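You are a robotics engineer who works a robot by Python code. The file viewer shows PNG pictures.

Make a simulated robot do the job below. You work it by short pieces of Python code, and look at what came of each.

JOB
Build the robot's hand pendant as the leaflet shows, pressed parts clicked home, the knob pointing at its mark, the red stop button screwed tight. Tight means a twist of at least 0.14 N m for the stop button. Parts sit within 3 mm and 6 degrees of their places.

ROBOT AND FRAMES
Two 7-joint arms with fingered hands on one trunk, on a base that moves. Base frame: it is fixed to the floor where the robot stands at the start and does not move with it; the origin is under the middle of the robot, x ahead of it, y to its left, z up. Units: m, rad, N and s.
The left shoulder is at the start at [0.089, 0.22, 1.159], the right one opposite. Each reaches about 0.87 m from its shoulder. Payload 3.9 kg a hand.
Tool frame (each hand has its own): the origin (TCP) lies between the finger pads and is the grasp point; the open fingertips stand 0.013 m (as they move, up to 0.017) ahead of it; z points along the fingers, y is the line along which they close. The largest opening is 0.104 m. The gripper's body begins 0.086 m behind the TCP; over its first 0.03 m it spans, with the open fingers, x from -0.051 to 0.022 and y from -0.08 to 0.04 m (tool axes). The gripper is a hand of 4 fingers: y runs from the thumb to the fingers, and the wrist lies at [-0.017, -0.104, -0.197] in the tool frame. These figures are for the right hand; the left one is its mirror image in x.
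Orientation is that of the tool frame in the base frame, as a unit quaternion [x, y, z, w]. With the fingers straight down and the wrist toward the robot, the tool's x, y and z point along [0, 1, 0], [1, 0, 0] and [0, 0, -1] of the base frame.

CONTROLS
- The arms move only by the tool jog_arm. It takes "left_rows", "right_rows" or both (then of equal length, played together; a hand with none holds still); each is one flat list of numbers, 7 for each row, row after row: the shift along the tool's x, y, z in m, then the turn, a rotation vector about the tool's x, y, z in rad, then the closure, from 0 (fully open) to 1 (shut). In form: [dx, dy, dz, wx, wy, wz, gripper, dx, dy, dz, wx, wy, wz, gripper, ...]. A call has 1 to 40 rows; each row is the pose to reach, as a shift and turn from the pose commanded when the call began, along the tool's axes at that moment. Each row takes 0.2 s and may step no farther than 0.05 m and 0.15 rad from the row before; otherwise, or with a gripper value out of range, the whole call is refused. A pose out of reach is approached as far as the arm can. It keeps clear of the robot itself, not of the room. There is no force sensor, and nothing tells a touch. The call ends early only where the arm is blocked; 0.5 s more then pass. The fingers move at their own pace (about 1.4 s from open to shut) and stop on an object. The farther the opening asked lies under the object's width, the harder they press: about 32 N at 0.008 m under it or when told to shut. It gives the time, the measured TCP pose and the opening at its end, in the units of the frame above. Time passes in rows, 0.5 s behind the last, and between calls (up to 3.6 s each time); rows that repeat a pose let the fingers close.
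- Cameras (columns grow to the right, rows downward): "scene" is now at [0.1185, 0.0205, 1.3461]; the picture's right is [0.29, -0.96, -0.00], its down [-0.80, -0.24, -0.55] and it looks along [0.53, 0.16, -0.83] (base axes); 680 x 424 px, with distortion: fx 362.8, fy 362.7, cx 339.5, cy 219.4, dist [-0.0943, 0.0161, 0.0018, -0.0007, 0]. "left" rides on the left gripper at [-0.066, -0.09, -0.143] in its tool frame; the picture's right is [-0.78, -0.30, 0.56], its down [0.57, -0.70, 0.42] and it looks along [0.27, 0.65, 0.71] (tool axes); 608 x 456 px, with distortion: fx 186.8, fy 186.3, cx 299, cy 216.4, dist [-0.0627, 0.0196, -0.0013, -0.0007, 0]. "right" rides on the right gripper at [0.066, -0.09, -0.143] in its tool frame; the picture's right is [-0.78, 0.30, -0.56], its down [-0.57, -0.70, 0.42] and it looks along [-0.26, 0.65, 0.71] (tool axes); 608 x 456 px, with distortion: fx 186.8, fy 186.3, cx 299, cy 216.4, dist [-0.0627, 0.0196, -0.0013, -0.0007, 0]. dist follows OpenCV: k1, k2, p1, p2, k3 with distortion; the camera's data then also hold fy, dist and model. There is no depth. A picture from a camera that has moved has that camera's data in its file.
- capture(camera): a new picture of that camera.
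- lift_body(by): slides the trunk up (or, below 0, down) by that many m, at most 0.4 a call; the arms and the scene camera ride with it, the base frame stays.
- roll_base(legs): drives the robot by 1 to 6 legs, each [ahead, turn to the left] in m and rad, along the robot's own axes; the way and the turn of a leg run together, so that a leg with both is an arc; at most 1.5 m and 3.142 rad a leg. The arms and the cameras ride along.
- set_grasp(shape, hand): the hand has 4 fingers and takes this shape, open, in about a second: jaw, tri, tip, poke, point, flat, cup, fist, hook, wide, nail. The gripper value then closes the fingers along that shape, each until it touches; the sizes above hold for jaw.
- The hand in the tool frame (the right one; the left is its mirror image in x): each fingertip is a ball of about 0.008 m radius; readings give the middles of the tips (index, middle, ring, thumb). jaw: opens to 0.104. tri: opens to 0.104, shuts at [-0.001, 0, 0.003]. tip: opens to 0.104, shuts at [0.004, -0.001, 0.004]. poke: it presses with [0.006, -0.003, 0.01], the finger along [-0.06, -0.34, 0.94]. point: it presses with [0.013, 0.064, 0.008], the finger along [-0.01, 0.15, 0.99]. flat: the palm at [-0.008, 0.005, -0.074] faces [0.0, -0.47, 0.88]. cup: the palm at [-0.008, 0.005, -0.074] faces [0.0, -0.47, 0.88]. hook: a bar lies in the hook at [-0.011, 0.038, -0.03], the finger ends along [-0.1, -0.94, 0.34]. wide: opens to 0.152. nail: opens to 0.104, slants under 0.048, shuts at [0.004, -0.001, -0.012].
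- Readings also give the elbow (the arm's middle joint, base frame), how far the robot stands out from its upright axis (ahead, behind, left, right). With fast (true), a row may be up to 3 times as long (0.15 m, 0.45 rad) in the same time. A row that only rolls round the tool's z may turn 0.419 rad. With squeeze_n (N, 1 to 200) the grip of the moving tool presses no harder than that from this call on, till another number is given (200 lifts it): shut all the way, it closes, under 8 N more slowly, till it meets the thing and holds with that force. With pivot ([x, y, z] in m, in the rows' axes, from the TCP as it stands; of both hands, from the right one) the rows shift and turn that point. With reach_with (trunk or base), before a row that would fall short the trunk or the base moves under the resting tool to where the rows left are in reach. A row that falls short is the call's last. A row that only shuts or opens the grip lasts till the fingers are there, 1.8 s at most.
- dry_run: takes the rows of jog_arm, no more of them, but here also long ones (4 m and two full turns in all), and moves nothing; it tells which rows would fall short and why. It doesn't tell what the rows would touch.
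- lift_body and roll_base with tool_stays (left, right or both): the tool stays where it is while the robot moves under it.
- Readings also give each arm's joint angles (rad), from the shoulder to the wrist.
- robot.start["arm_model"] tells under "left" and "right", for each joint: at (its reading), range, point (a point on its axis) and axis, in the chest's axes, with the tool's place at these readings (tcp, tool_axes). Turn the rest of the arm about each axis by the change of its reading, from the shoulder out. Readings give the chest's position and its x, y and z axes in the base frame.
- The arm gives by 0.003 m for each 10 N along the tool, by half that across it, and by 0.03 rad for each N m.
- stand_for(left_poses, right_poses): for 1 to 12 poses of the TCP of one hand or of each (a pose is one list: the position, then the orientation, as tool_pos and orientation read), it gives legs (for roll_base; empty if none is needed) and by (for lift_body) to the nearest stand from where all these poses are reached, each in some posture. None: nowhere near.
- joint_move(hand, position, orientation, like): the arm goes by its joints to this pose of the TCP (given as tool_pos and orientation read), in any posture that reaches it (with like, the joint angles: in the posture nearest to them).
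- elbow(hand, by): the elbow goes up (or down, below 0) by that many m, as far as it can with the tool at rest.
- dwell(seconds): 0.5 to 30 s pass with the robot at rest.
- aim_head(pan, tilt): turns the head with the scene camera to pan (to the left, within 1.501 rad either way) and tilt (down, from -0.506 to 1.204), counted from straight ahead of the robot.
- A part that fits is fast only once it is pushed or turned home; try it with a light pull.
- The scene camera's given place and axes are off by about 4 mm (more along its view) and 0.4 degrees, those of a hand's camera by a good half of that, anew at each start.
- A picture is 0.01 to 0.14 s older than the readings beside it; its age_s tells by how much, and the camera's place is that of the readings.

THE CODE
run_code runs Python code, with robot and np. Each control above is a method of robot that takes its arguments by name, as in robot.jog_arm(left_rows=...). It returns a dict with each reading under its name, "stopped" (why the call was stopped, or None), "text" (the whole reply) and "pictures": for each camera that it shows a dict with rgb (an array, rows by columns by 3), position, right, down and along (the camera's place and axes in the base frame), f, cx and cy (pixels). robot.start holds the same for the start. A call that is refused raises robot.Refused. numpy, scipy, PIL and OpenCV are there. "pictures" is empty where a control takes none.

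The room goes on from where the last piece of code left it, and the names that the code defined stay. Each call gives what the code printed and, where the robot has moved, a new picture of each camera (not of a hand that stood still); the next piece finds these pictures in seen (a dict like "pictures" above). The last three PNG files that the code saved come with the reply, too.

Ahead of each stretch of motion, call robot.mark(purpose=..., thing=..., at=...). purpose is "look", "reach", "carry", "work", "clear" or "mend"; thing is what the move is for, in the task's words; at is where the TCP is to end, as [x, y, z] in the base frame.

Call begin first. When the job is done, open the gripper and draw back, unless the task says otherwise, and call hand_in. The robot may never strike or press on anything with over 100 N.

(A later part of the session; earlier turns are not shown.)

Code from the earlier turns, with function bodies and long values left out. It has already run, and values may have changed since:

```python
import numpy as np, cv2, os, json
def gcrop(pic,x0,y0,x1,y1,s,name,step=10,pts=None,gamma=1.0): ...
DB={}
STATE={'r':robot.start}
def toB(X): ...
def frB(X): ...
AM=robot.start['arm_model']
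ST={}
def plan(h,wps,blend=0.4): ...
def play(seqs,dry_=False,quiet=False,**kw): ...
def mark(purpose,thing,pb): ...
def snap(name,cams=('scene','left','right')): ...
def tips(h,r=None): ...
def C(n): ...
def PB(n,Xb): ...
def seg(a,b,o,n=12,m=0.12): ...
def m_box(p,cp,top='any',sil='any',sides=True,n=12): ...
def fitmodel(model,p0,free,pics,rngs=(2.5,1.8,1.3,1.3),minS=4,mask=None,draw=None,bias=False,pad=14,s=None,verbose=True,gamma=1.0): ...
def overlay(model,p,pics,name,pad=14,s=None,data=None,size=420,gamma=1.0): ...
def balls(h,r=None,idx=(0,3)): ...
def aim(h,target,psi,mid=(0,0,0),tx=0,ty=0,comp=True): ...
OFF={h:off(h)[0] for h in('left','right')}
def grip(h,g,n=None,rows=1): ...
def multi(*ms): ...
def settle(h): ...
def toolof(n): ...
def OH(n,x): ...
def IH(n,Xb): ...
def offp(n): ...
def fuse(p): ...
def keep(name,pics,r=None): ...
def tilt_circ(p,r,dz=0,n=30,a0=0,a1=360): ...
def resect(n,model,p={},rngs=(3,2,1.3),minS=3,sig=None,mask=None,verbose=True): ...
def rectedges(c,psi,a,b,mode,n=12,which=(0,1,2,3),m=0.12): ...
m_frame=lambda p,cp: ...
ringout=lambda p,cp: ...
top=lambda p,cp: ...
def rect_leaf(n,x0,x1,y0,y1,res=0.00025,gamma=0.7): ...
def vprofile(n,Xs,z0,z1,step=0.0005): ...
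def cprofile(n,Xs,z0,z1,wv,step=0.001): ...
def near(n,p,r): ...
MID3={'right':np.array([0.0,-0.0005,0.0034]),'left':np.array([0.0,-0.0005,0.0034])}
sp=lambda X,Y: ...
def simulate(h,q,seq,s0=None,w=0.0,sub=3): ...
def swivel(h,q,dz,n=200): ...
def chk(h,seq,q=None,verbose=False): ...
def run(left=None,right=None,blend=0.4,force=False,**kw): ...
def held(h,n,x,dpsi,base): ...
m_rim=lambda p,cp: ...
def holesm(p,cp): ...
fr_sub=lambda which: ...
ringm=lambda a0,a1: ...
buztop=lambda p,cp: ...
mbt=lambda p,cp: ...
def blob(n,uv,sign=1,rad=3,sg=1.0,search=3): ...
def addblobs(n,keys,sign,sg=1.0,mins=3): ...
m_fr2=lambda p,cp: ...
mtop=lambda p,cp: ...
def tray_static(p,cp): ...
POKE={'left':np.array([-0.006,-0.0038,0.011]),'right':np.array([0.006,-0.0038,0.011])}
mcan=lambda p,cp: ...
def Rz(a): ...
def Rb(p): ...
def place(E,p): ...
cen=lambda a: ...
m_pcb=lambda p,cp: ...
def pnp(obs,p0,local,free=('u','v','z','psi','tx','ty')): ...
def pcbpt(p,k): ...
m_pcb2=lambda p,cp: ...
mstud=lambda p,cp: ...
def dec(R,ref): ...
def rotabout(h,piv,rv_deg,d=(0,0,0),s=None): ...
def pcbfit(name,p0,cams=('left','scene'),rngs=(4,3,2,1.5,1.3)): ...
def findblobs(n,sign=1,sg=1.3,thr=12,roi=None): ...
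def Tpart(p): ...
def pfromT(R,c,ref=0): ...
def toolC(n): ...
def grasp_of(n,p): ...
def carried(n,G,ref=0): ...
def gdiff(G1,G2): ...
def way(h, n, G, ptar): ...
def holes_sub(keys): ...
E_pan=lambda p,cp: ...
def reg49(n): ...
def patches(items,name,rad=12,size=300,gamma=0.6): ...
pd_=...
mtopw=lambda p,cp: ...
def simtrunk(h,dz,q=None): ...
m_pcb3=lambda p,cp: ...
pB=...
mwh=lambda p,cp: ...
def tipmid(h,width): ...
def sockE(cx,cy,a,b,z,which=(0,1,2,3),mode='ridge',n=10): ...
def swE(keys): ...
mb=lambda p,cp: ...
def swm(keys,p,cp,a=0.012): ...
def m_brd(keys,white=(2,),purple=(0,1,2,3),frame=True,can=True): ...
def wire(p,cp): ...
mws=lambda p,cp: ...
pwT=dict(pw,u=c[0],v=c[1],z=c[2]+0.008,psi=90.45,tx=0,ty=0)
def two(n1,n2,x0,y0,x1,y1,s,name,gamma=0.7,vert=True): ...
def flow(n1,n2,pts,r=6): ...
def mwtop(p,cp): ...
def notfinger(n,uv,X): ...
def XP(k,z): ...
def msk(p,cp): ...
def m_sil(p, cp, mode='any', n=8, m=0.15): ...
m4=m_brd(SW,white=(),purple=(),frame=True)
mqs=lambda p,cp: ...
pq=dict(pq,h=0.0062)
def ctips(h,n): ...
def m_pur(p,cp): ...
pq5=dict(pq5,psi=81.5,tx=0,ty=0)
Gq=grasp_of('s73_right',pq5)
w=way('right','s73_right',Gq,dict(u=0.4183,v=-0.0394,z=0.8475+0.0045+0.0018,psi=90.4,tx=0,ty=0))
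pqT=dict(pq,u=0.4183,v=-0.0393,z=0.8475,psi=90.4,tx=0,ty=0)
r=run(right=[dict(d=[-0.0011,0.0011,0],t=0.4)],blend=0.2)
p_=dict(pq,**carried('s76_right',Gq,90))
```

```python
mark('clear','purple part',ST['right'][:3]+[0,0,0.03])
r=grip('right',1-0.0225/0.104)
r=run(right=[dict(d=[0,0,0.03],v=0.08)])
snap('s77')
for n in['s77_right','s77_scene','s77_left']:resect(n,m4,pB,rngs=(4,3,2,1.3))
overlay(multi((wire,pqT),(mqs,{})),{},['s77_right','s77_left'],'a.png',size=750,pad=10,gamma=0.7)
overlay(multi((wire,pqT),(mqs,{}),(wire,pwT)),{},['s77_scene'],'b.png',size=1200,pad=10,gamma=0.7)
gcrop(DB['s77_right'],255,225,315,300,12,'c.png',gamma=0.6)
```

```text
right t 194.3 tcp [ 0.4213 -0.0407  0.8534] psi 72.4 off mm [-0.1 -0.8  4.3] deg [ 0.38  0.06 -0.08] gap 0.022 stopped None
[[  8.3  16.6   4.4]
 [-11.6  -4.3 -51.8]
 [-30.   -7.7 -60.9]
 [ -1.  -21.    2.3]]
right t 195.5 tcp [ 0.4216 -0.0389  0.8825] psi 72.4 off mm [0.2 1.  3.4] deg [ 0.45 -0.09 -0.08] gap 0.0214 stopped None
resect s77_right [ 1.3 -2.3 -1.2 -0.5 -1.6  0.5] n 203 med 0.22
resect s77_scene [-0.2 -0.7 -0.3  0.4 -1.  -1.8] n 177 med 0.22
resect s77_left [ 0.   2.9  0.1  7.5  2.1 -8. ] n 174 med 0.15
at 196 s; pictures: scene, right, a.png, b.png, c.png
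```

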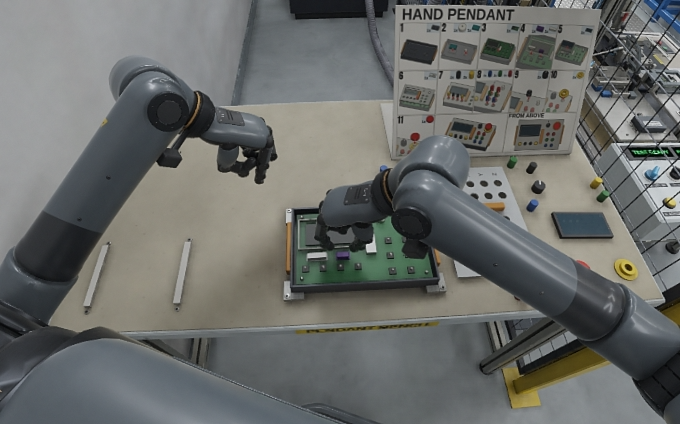

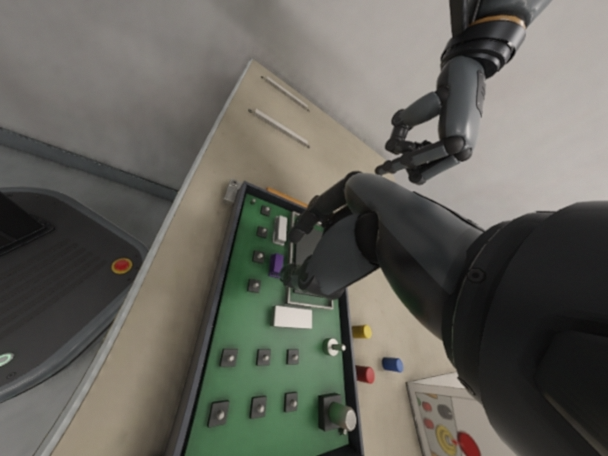

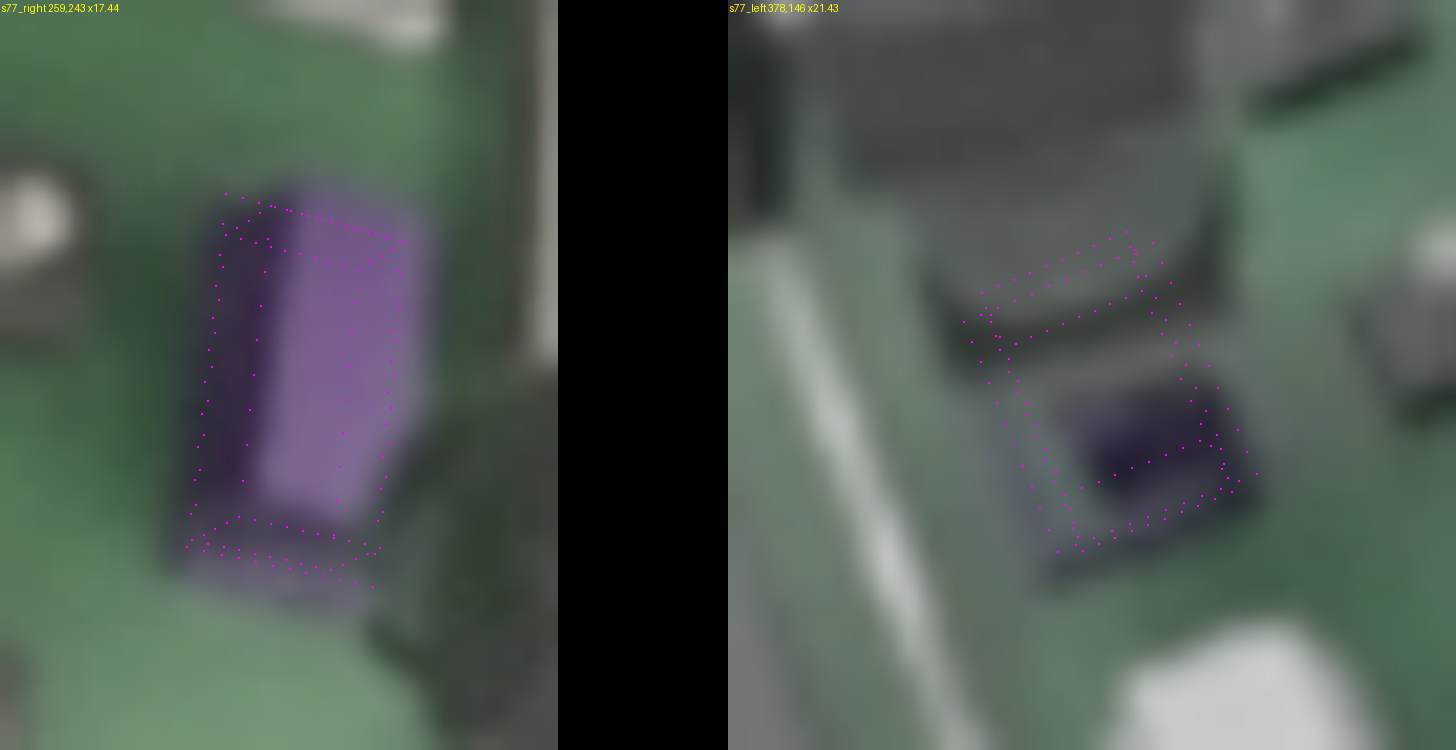

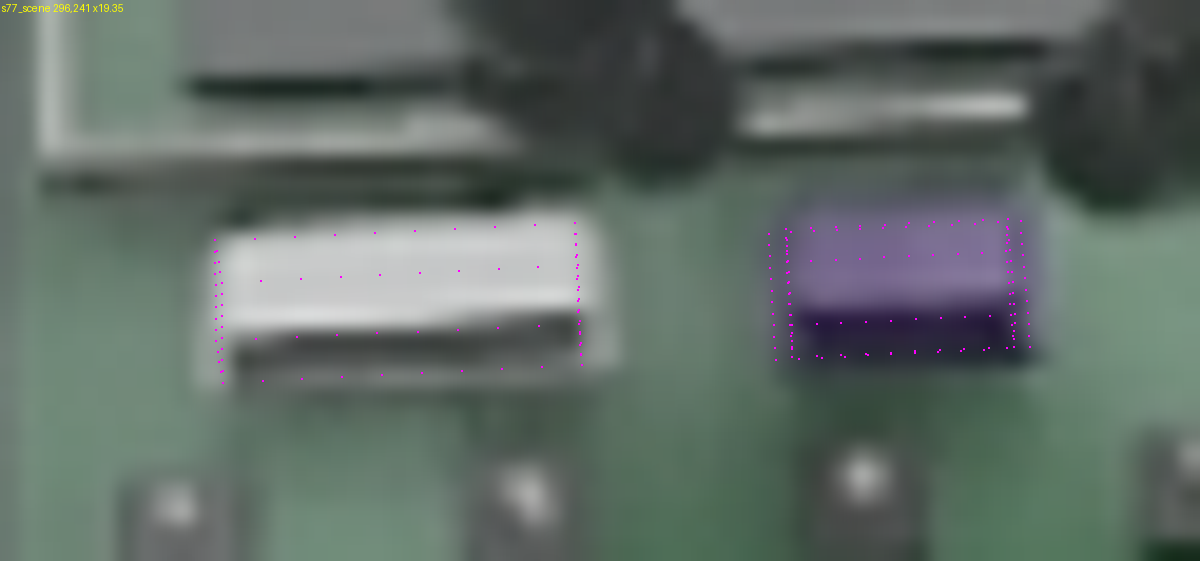

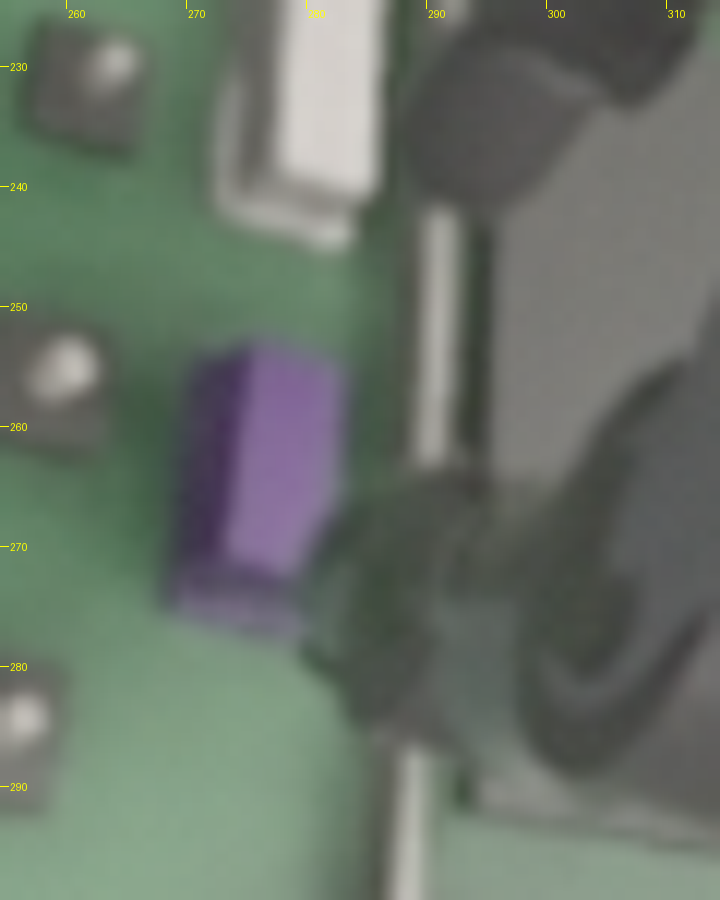

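```python
print(MID3)
pd1=fitmodel(lambda p,cp:m_box(p,cp,top='any'),pd_,['u','v','psi'],['s77_scene'],rngs=(2,1.3))
tgt=np.array([pd_['u'],pd_['v'],0.8345]);ps=pd_['psi']-90
wps=[dict(d=[0,-0.02,0.03]),dict(p=[0.45,-0.45,0.92],psi=ps),dict(p=tgt,tx=0)]
s1=plan('right',wps);chk('right',s1,verbose=True)
wps2=wps+[dict(z=0.885),dict(p=[0.45,-0.1,0.885],psi=0.4),dict(p=[0.4648,-0.0192,0.858])]
s2=plan('right',wps2);chk('right',s2,verbose=True)
print(play({'right':s2[::2]},dry_=True)[:600])
print(AM['right']['range'])
gcrop(DB['s77_scene'],530,190,650,300,8,'a.png',gamma=0.8)
for n in DB:
    if 'scene' in n:continue
    X=np.array([pd_['u'],pd_['v'],pd_['z']]);cam=C(n);uv=PB(n,X)[0];d=np.linalg.norm(toB(cam['position'])-X)
    if (frB(X)-cam['position'])@cam['along']>0 and 10<uv[0]<598 and 10<uv[1]<446 and d<0.3:print(n,round(d,2),uv.round())
```

```text
{'right': array([ 0.    , -0.0005,  0.0034]), 'left': array([ 0.    , -0.0005,  0.0034])}
{'u': 472.1, 'v': -518.8, 'z': 828.3, 'psi': 87.33, 'a': 110.1, 'b': 58.0, 'h': 7.8} med 0.02 n [72]
right {'wall': 0.481, 'fence': 0.075, 'elbow_bench': 0.116, 'j6': -1.175, 'lim': 0.323} end q [ 0.38  0.94 -0.53  1.65  0.89 -0.89  0.19] elbow [ 0.02 -0.48  1.05]
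right {'wall': 0.427, 'fence': 0.079, 'elbow_bench': 0.095, 'j6': -1.488, 'lim': 0.323} end q [ 0.59  0.16 -1.2   1.81  0.05 -1.47  1.06] elbow [ 0.15 -0.3   0.97]
every row is in reach
right fingertips at the last pose, as now bent (base frame): [[0.455, 0.156, 0.861], [0.441, 0.13, 0.911], [0.445, 0.111, 0.919], [0.422, 0.134, 0.862]]
[[-1.15192, 2.96706], [-0.40143, 2.56563], [-2.56563, 2.56563], [0.03491, 2.51327], [-2.86234, 2.86234], [-2.00713, 2.00713], [-3.00197, 3.00197]]
s20_right 0.25 [263. 311.]
s21_right 0.21 [279. 376.]
s22_right 0.21 [279. 374.]
s23_right 0.21 [279. 376.]
s24_right 0.18 [300. 384.]
s25_right 0.18 [302. 384.]
s26_right 0.25 [259. 367.]
at 196 s; pictures: scene, a.png
```

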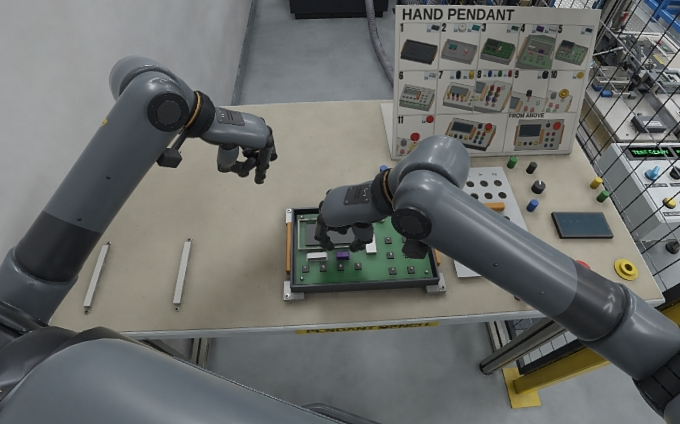

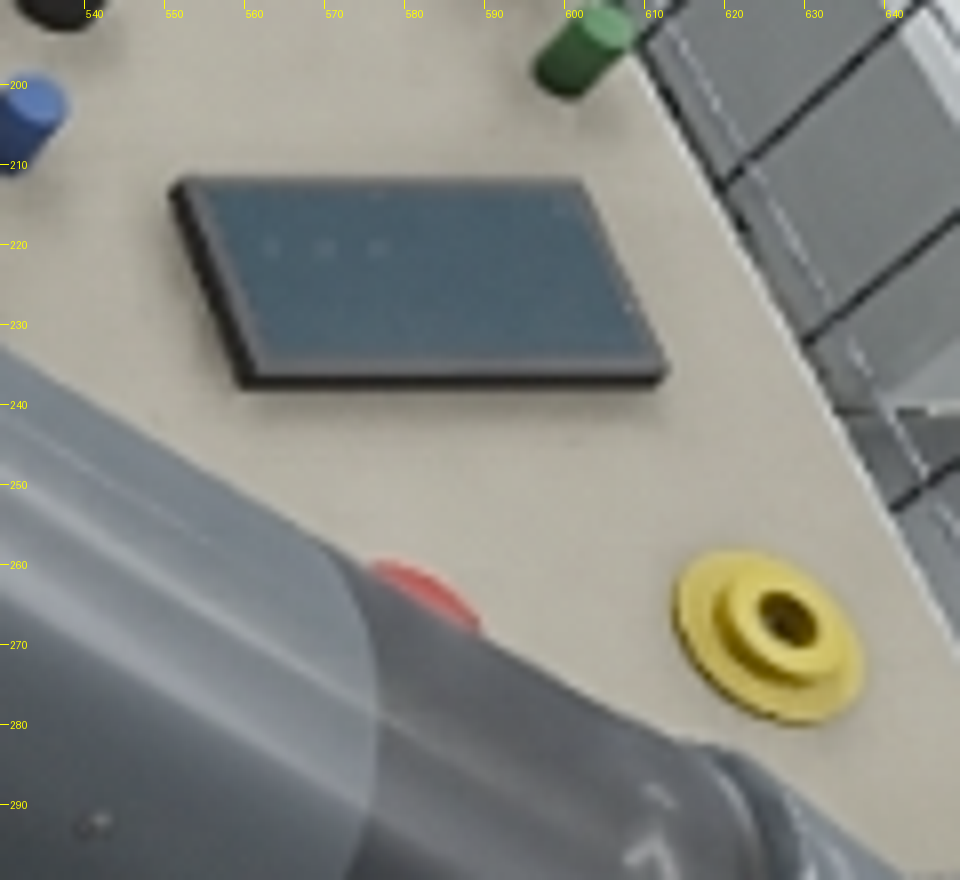

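```python
X=np.array([pd_['u'],pd_['v'],pd_['z']])
patches([('s21_right',X),('s24_right',X)],'a.png',rad=75,size=750,gamma=0.6)
gcrop(DB['s66_right'],330,20,500,200,6,'b.png',gamma=0.8,step=20)
```

```text
at 196 s; pictures: a.png, b.png
```

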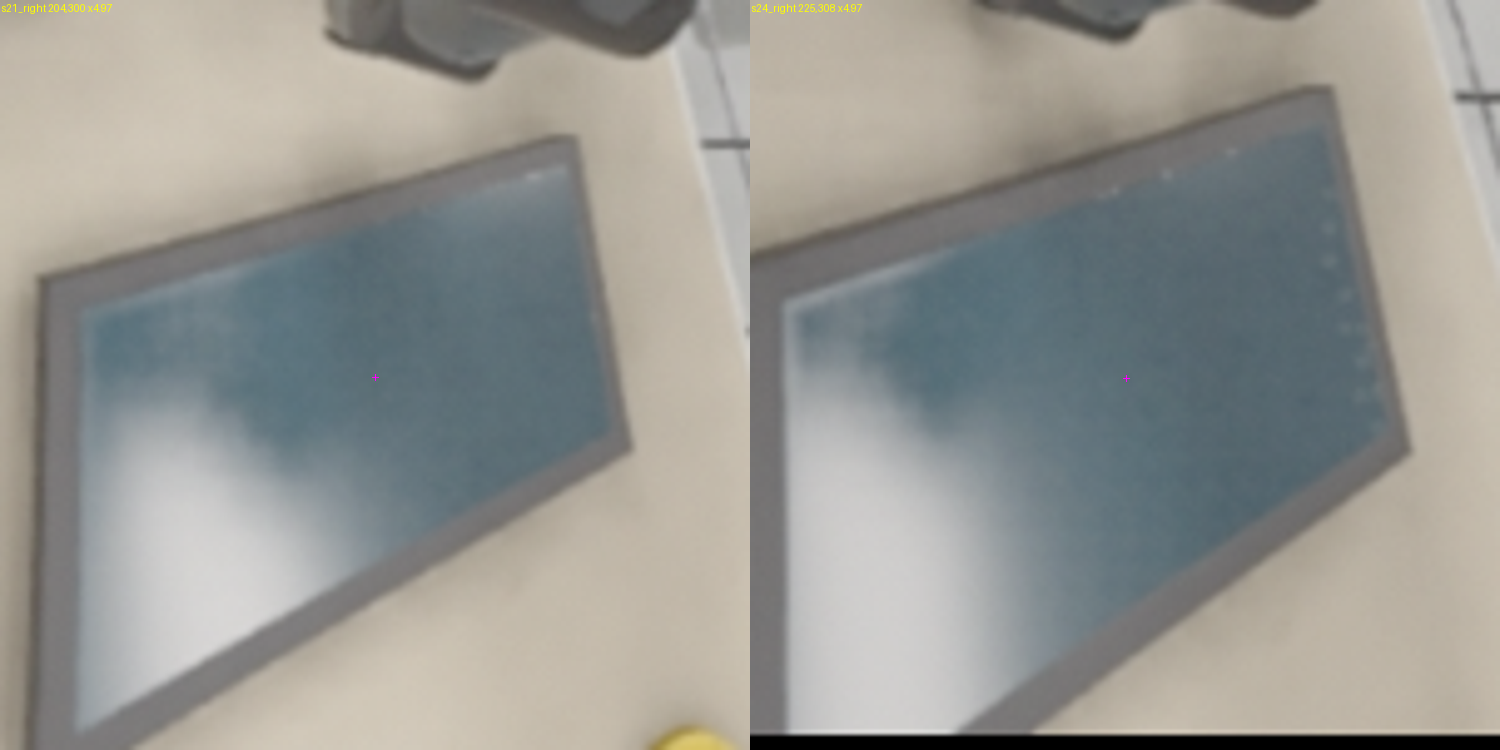

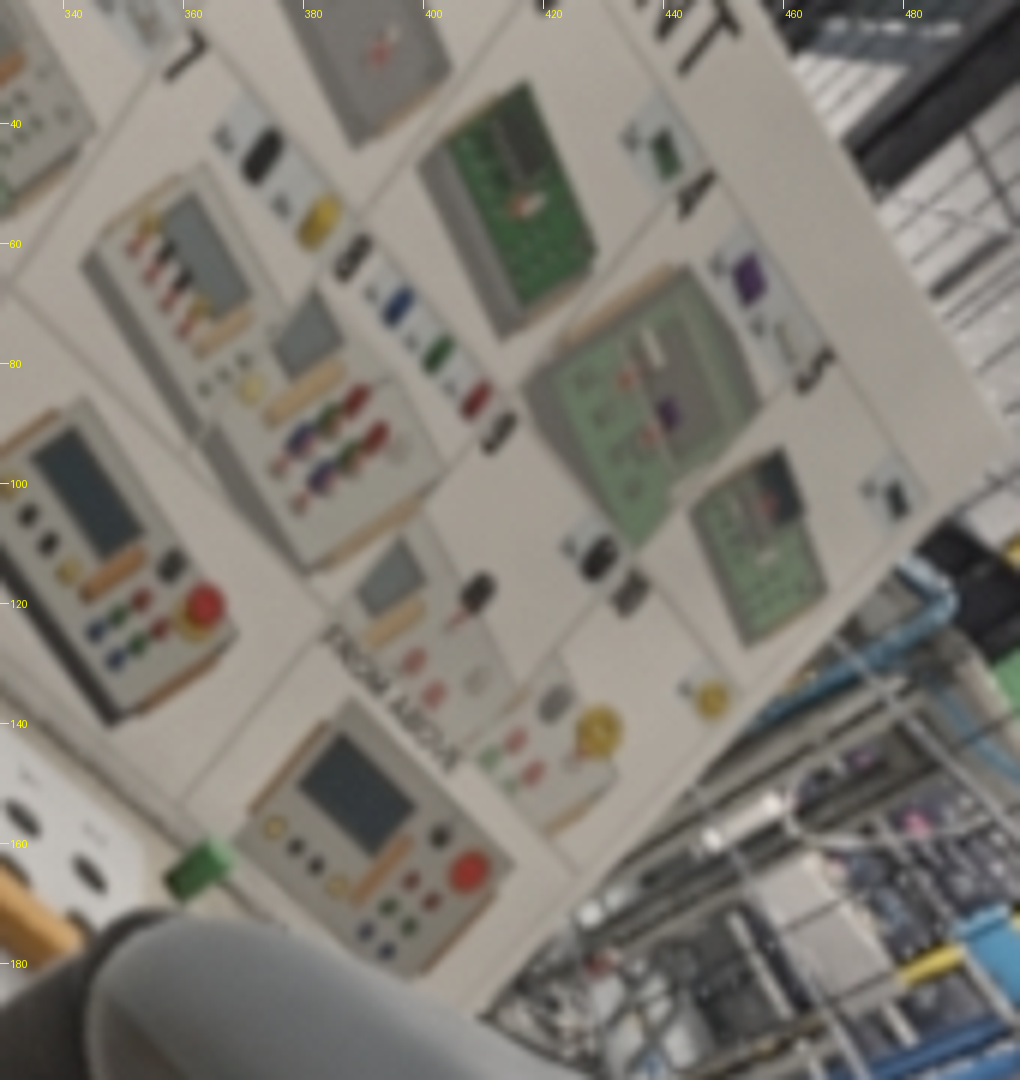

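```python
def shape(h,sh):
    r=robot.set_grasp(shape=sh,hand=h);STATE['r']=r;ST[h][6]=0;print(sh,np.round(np.array(r[h+'_fingertips'])*1e3,1).tolist());return r
OFF['right']=np.array([0.0,-0.0003,0.0033]);OFF['left']=np.array([-0.0003,0.0,0.003])
ps=pd_['psi']-90
td=aim('right',[pd_['u'],pd_['v'],0.8303],ps,MID3['right'],0);print(td)
mark('reach','display',td)
shape('right','tri')
tl=aim('left',[0.4185,-0.0365,0.8495],-70,POKE['left'])
wr=[dict(d=[0.005,-0.03,0.025],v=0.15),dict(p=[0.455,-0.46,0.905],psi=ps,tx=0,ty=0,g=1-0.071/0.104,v=0.22),dict(p=td+[0,0,0.02],v=0.12)]
wl=[dict(t=1.0),dict(p=tl+[0.005,0.01,0.035],v=0.18),dict(p=tl+[0,0,0.005],v=0.07)]
r=run(left=wl,right=wr,squeeze_n=8)
print(np.array(r['right_fingertips'])*1e3,tips('left')[0])
snap('s78')
resect('s78_left',m4,pB,rngs=(4,3,2,1.3))
overlay(multi((wire,pqT),(mqs,{}),(wire,pwT),(balls('left',idx=(0,)),{})),{},['s78_left','s78_scene'],'a.png',size=750,pad=10,gamma=0.7)
pd1=fitmodel(lambda p,cp:m_box(p,cp,top='any'),pd_,['u','v','psi'],['s78_right'],rngs=(3,2,1.3))
overlay(multi((wire,pd1),(balls('right',idx=(0,1,3)),{})),{},['s78_right'],'b.png',size=1000,pad=10,gamma=0.7)
print(tips('right'))
```

```text
[ 0.4707 -0.5183  0.8304]
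tri [[12.7, 58.2, 3.4], [-11.4, 53.0, 3.5], [-29.7, -7.1, -54.3], [0.2, -58.3, 0.7]]
left t 200.5 tcp [ 0.4253 -0.0365  0.8654] psi -70.2 off mm [-0.4  1.5  2.9] deg [ 0.11 -0.   -0.18] gap 0.0 stopped None
right t 200.5 tcp [ 0.4709 -0.5171  0.8527] psi -2.4 off mm [0.2 1.2 2.3] deg [ 0.44 -0.26  0.33] gap 0.0704 stopped None
[[ 11.2  42.2   3.9]
 [-10.6  43.4   4.1]
 [-29.7  -7.1 -54.3]
 [ -0.4 -44.    3.2]] [ 0.419  -0.0396  0.8623]
resect s78_left [-3.5 -0.2 -2.1  0.8 11.7 -8.3] n 208 med 0.19
{'u': 470.0, 'v': -517.3, 'z': 828.3, 'psi': 87.15, 'a': 110.1, 'b': 58.0, 'h': 7.8} med 0.09 n [29]
[[ 0.5136 -0.5076  0.8491]
 [ 0.5138 -0.5295  0.8487]
 [ 0.4623 -0.5469  0.9067]
 [ 0.4269 -0.5156  0.8493]]
at 201 s; pictures: scene, right, left, a.png, b.png
```

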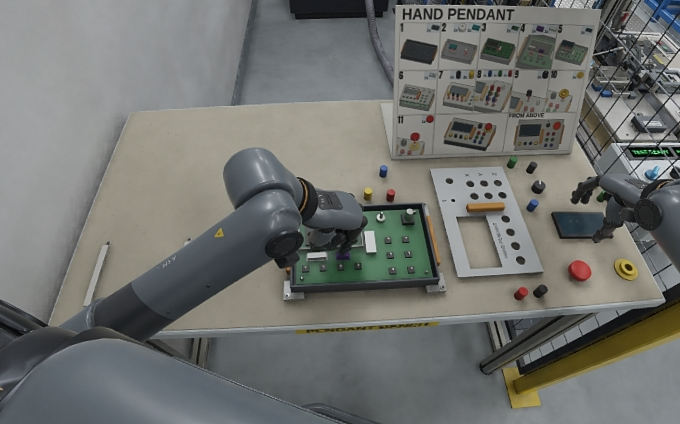

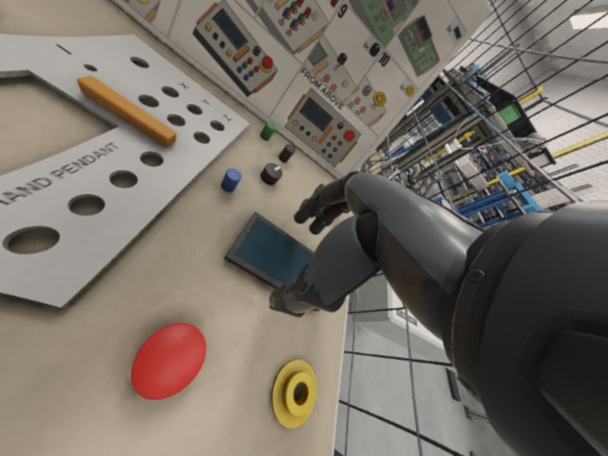

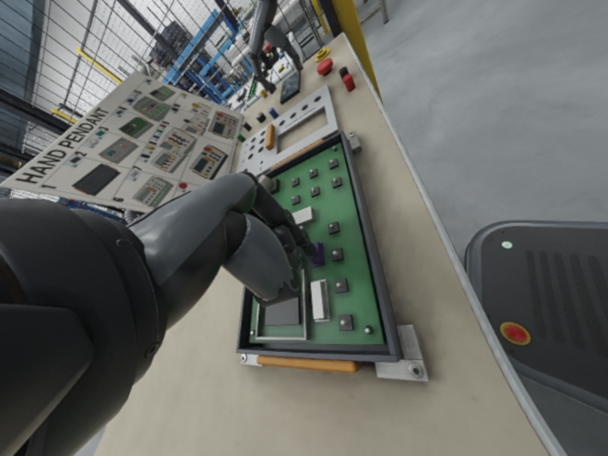

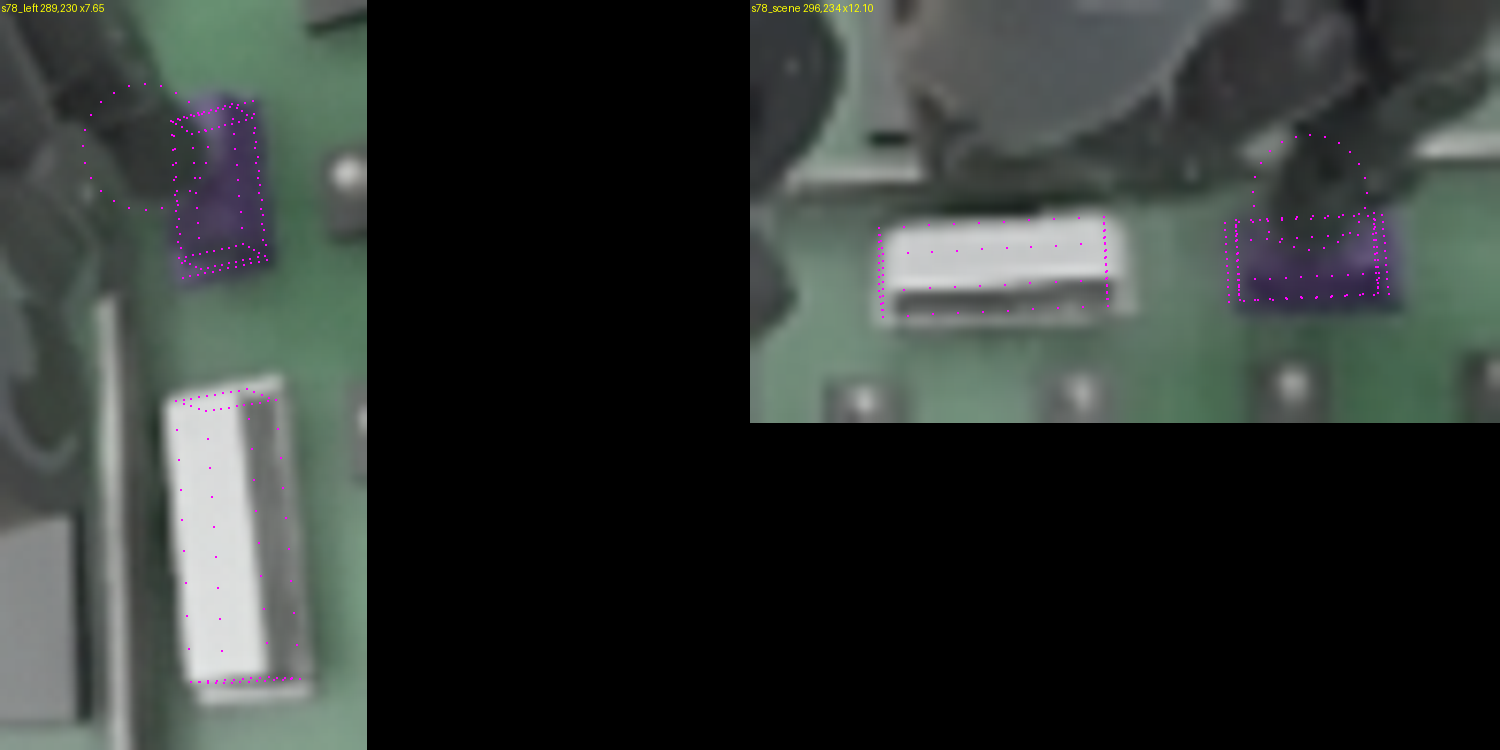

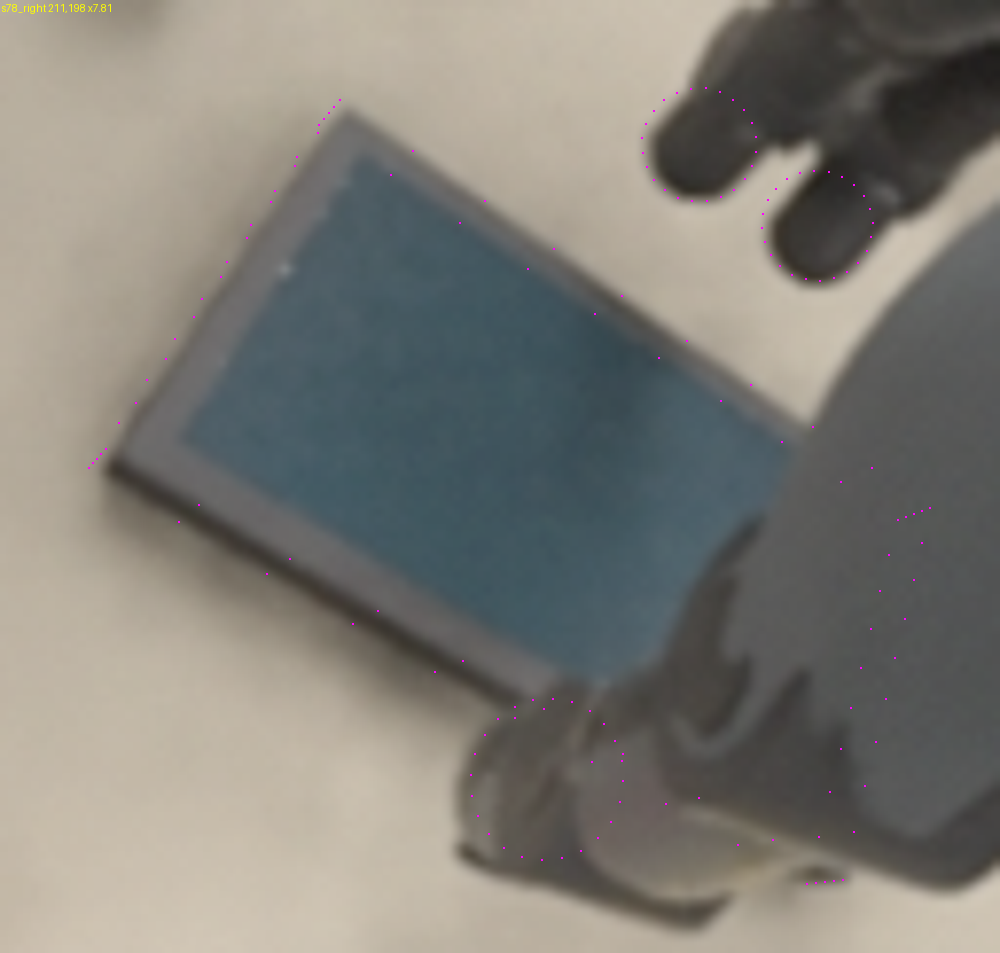

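```python
mark('work','purple part',ST['left'][:3]+[0,0,-0.016])
r=run(left=[dict(d=[-0.0003,0,-0.003],v=0.03),dict(d=[0,0,-0.0135],v=0.015),dict(t=0.2)],right=[dict(d=[-0.0002,-0.0013,-0.0195],v=0.03)],blend=0.2)
print(tips('right'),tips('left')[0])
snap('s79')
resect('s79_left',m4,pB,rngs=(4,3,2,1.3));resect('s79_scene',m4,pB,rngs=(4,3,2,1.3))
overlay(multi((wire,pqT),(mqs,{}),(wire,pwT)),{},['s78_left','s79_left','s79_scene'],'a.png',size=750,pad=10,gamma=0.55)
pd1=fitmodel(lambda p,cp:m_box(p,cp,top='any'),pd_,['u','v','psi'],['s79_right'],rngs=(3,2,1.3))
overlay(multi((wire,pd1),(balls('right',idx=(0,1,3)),{})),{},['s79_right'],'b.png',size=1000,pad=10,gamma=0.7)
```

```text
left t 203.0 tcp [ 0.4283 -0.0401  0.8612] psi -70.2 off mm [ 2.8 -2.1 15.2] deg [-0.58 -0.45 -0.18] gap 0.0 stopped None
right t 203.0 tcp [ 0.4708 -0.5201  0.8327] psi -2.6 off mm [ 0.3 -0.6  1.8] deg [ 0.25 -0.38  0.17] gap 0.0703 stopped None
[[ 0.5135 -0.5108  0.8291]
 [ 0.5137 -0.5327  0.8288]
 [ 0.462  -0.5497  0.8868]
 [ 0.4268 -0.5185  0.8292]] [ 0.4213 -0.0407  0.8596]
resect s79_left [-3.1  0.5 -1.8  0.1 10.6 -9.4] n 215 med 0.19
resect s79_scene [-0.2 -1.5 -0.1  0.1 -0.9 -0.2] n 194 med 0.21
{'u': 470.4, 'v': -519.7, 'z': 828.3, 'psi': 87.23, 'a': 110.1, 'b': 58.0, 'h': 7.8} med 0.09 n [24]
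at 203 s; pictures: scene, right, left, b.png
```

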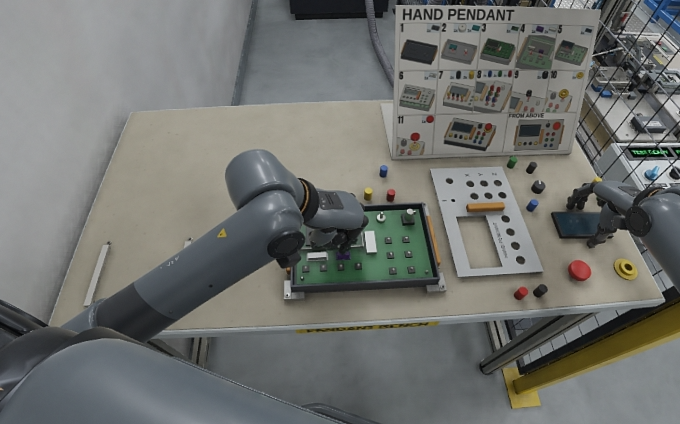

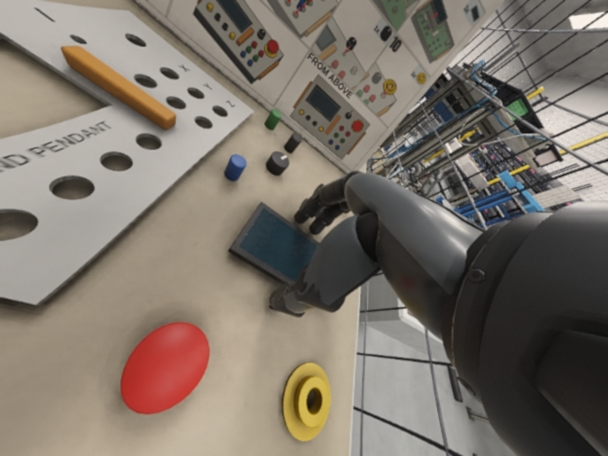

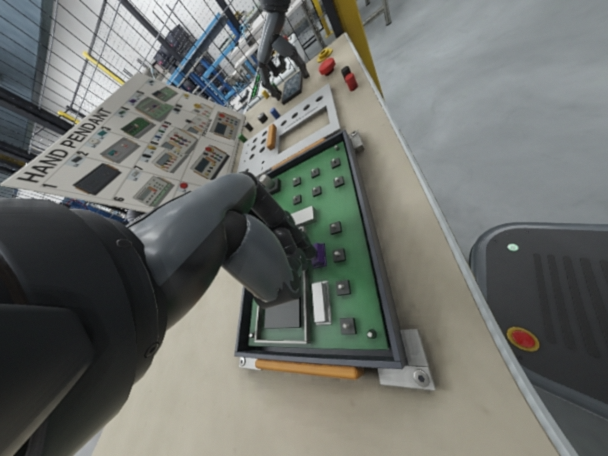

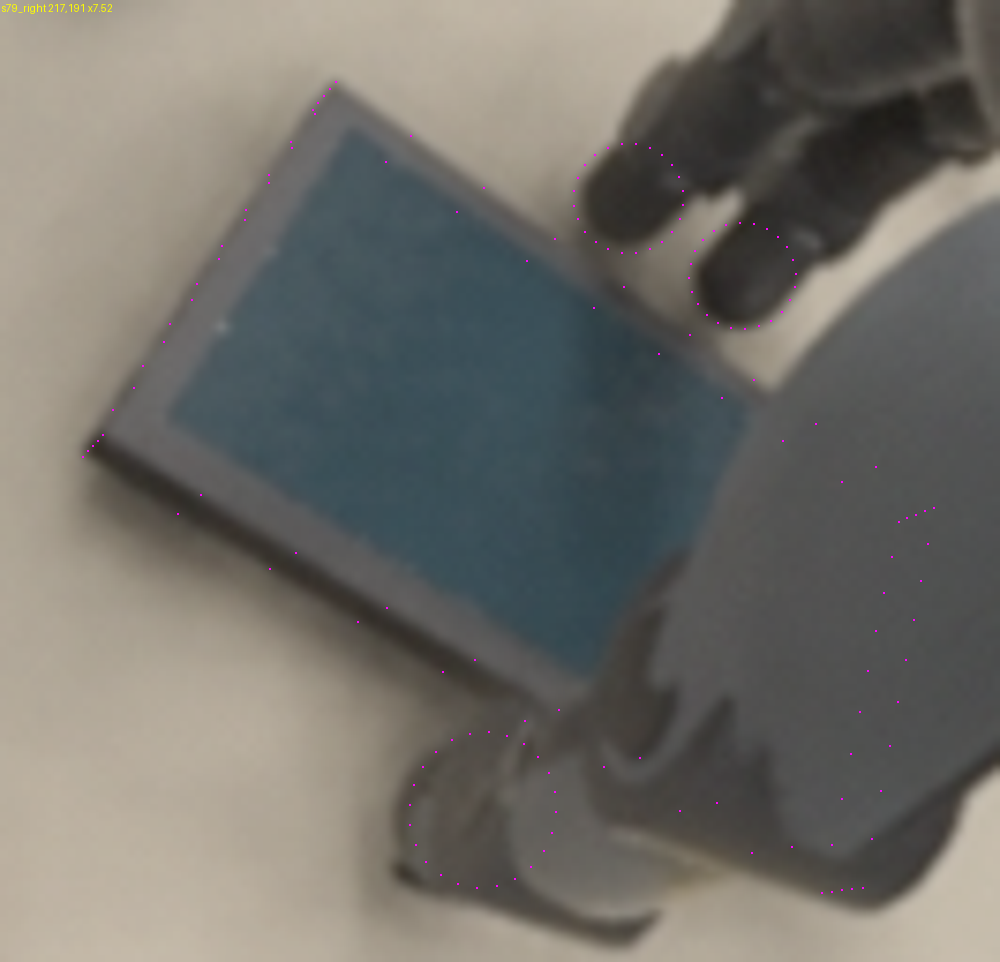

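```python
overlay(multi((wire,pqT),(mqs,{})),{},['s78_left','s79_left'],'a.png',size=700,pad=8,gamma=0.5)
overlay(multi((wire,pqT),(mqs,{}),(wire,pwT)),{},['s79_scene'],'b.png',size=1200,pad=10,gamma=0.55)
for n in['s67_left','s68_left','s79_left','s78_left']:
    P,R=toolC(n);print(n,toB(P),toB(P+R@POKE['left']))
```

```text
s67_left [0.4266 0.0033 0.8622] [0.4197 0.0048 0.8511]
s68_left [ 0.4484 -0.0931  0.8616] [ 0.4416 -0.0917  0.8505]
s79_left [ 0.4279 -0.0383  0.8635] [ 0.4209 -0.0369  0.8525]
s78_left [ 0.4246 -0.0359  0.8671] [ 0.4175 -0.0343  0.8562]
at 203 s; pictures: a.png, b.png
```

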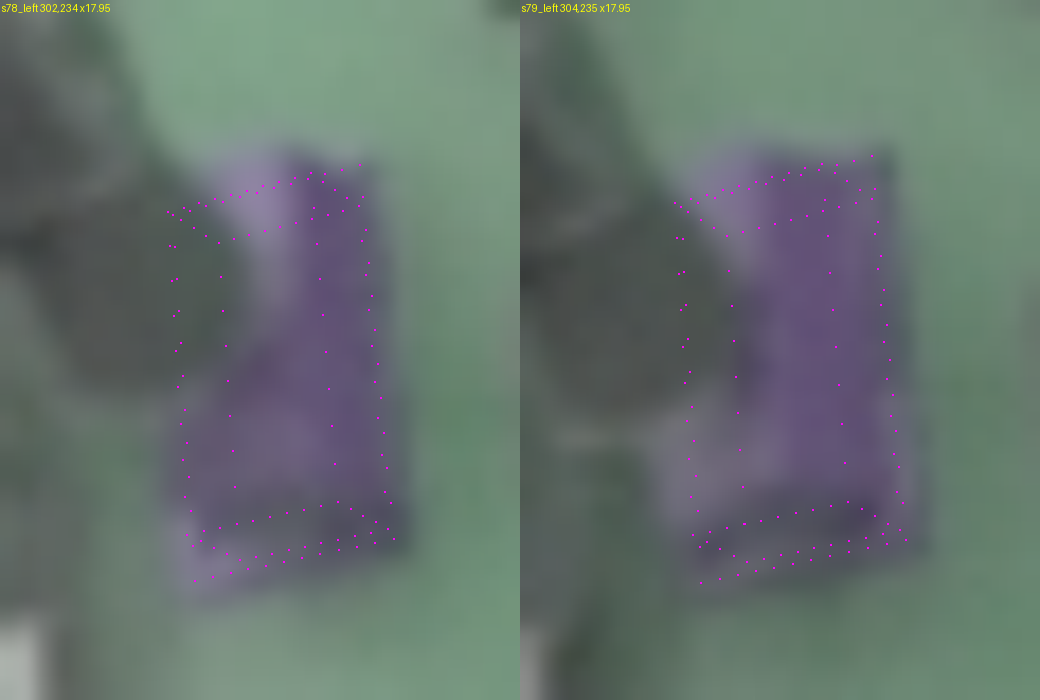

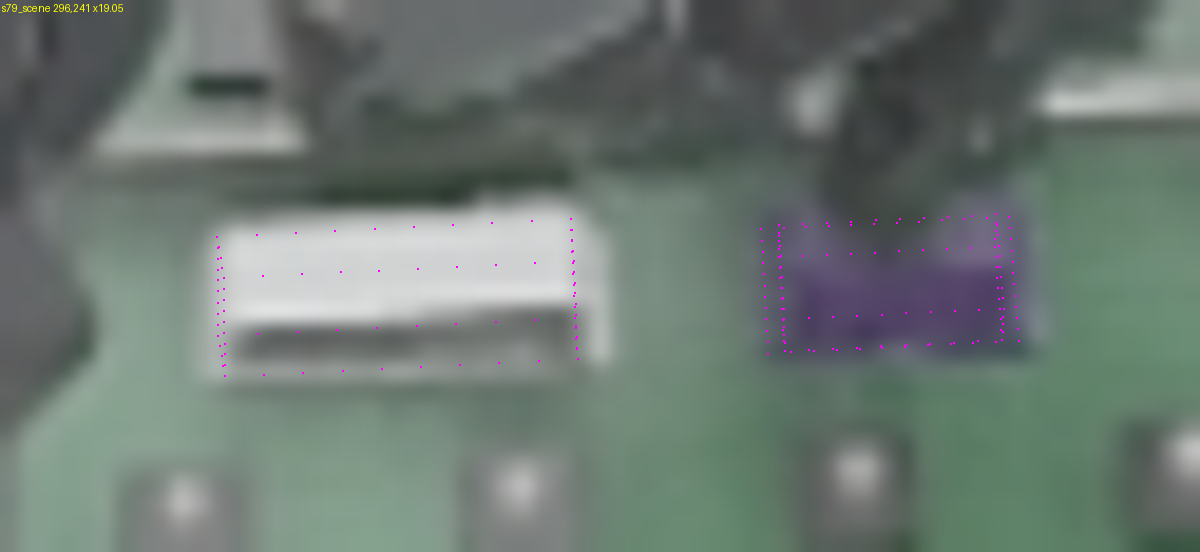

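```python
mark('mend','purple part',ST['left'][:3]+[0,0,0.025])
r=run(left=[dict(d=[0.001,0,0.013],v=0.025),dict(d=[0.003,0,0.012],v=0.05)],blend=0.2)
snap('s80',['scene','left'])
resect('s80_left',m4,pB,rngs=(4,3,2,1.3));resect('s80_scene',m4,pB,rngs=(4,3,2,1.3))
overlay(multi((wire,pqT),(mqs,{})),{},['s80_left','s80_scene'],'a.png',size=750,pad=8,gamma=0.5)
gcrop(DB['s80_left'],295,230,345,325,11,'b.png',gamma=0.6)
```

```text
left t 204.5 tcp [ 0.4295 -0.0382  0.8744] psi -70.3 off mm [ 0.  -0.2  3.4] deg [ 0.23  0.23 -0.29] gap 0.0 stopped None
resect s80_left [-1.5  0.5 -2.2  0.2  0.6 -3.5] n 206 med 0.19
resect s80_scene [-0.2 -1.4 -1.2  0.2 -1.3 -0.6] n 206 med 0.20
at 204 s; pictures: scene, left, a.png, b.png
```

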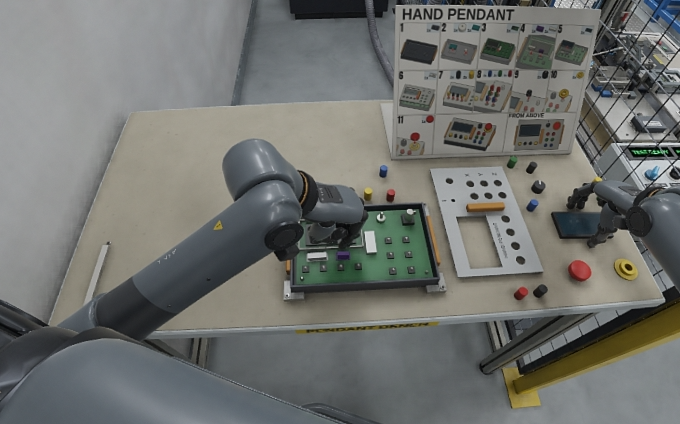

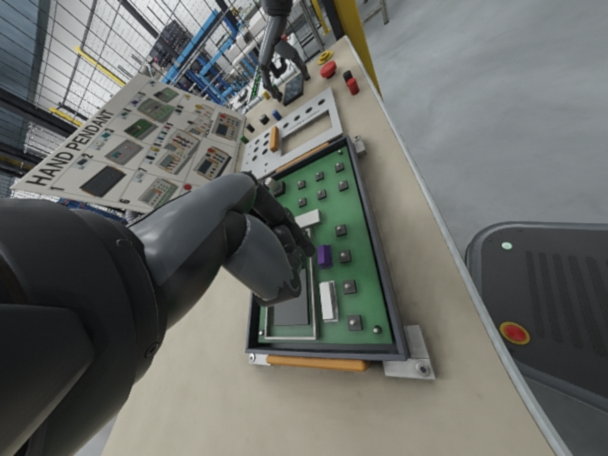

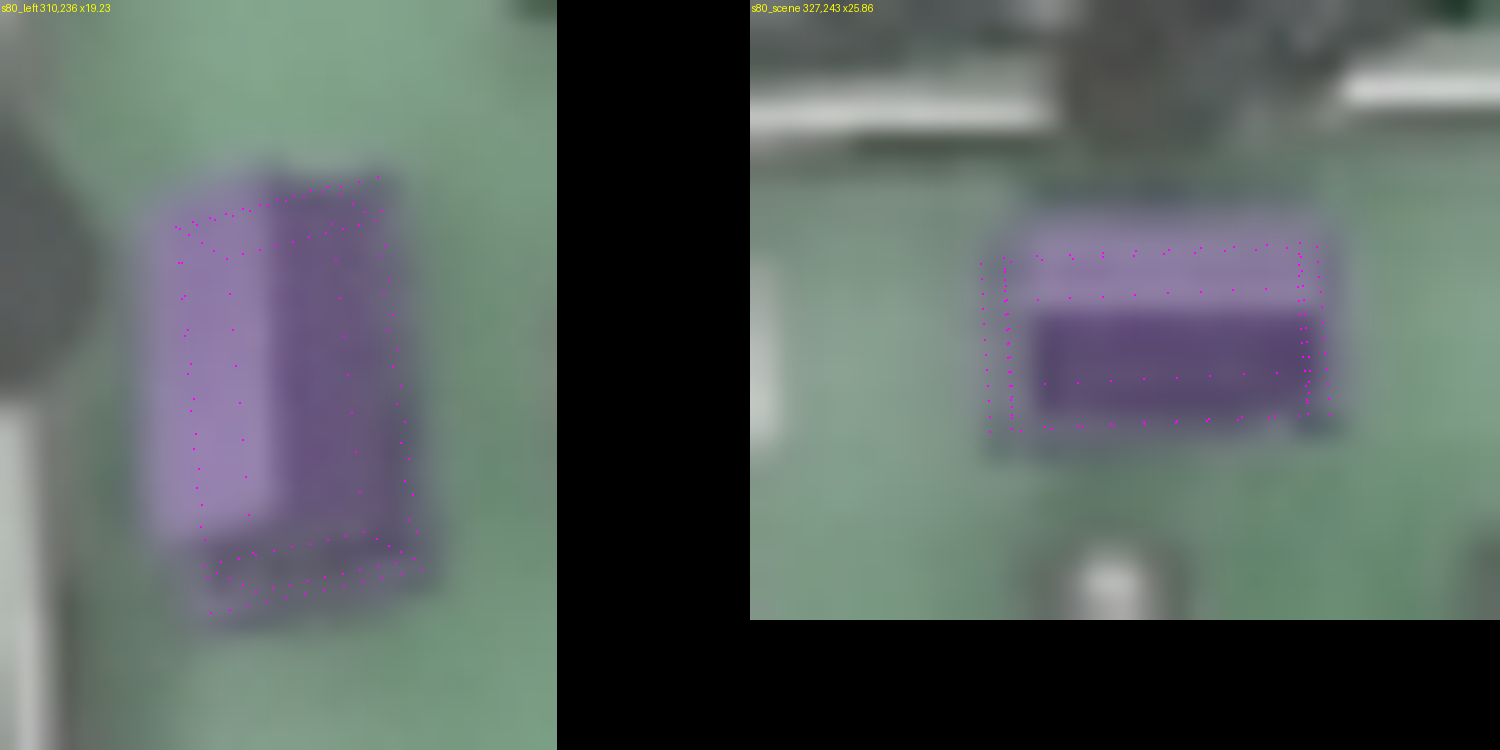

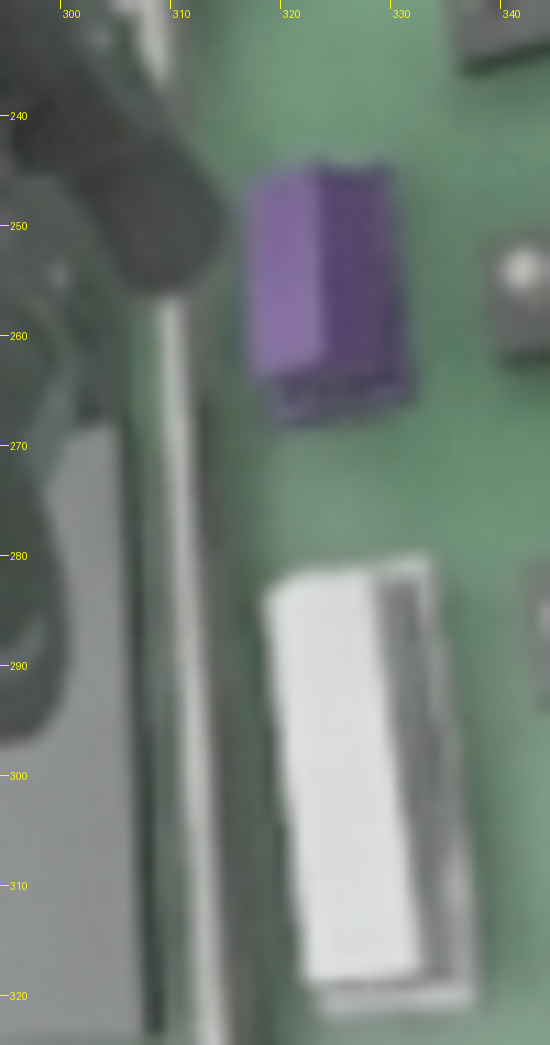

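```python
def m_tilt(p,cp):
    R=Rb(p);c=np.array([p['u'],p['v'],p['z']]);a,b,h=p['a']/2,p['b']/2,p['h'];V=lambda i,j,k:c+R@np.array([i*a,j*b,-k*h]);E=[]
    # local y points to -u (near) at psi=90
    E.append(seg(V(-1,-1,0),V(1,-1,0),-R[:,1],10,0.15)+((-0.3,0.7,-0.7),))
    E.append(seg(V(-1,1,0),V(1,1,0),R[:,1],10,0.15)+('-',))
    E.append(seg(V(1,-1,0),V(1,1,0),R[:,0],6,0.2)+((-0.5,0.0,-0.7),))
    E.append(seg(V(-1,-1,0),V(-1,1,0),-R[:,0],6,0.2)+((-0.3,0.7,-0.7),))
    return E
p0=dict(pq,u=0.4205,v=-0.040,z=0.8515,psi=90.5,tx=0,ty=18,h=0.008,a=0.020,b=0.010)
pqt=fitmodel(m_tilt,p0,['u','v','z','psi','ty'],['s80_left','s80_scene'],rngs=(2,1.5,1.2),minS=2)
sq2=dict(u=0.4183,v=-0.0395,z=0.8445,psi=0.45,a=0.0128,b=0.0228,_m='any',_w=(0,1,2,3))
overlay(multi((wire,pqt),(msk,sq2)),{},['s80_left','s80_scene'],'a.png',size=750,pad=8,gamma=0.5)
R=Rb(pqt);c=np.array([pqt['u'],pqt['v'],pqt['z']])
for j in(1,-1):
    for k in(0,1):print(j,k,c+R@[0,j*0.005,-k*0.008])
# the same for the picture before the press
p77=fitmodel(m_tilt,dict(p0,u=0.4178,z=0.852,ty=0),['u','v','z','psi'],['s77_right','s77_scene'],rngs=(2,1.5,1.2),minS=2)
overlay(multi((wire,p77),(msk,sq2)),{},['s77_right','s78_left'],'b.png',size=750,pad=8,gamma=0.5)
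```

```text
{'u': 421.0, 'v': -40.6, 'z': 849.2, 'psi': 84.98, 'a': 20.0, 'b': 10.0, 'h': 8.0, 'tx': 0.0, 'ty': 20.46} med 0.09 n [32, 32]
1 0 [ 0.4164 -0.0402  0.8509]
1 1 [ 0.4136 -0.0402  0.8434]
-1 0 [ 0.4257 -0.0411  0.8474]
-1 1 [ 0.4229 -0.0411  0.8399]
{'u': 417.4, 'v': -39.5, 'z': 852.1, 'psi': 89.8, 'a': 20.0, 'b': 10.0, 'h': 8.0, 'tx': 0.0, 'ty': 0.0} med 0.13 n [29, 31]
at 204 s; pictures: a.png, b.png
```

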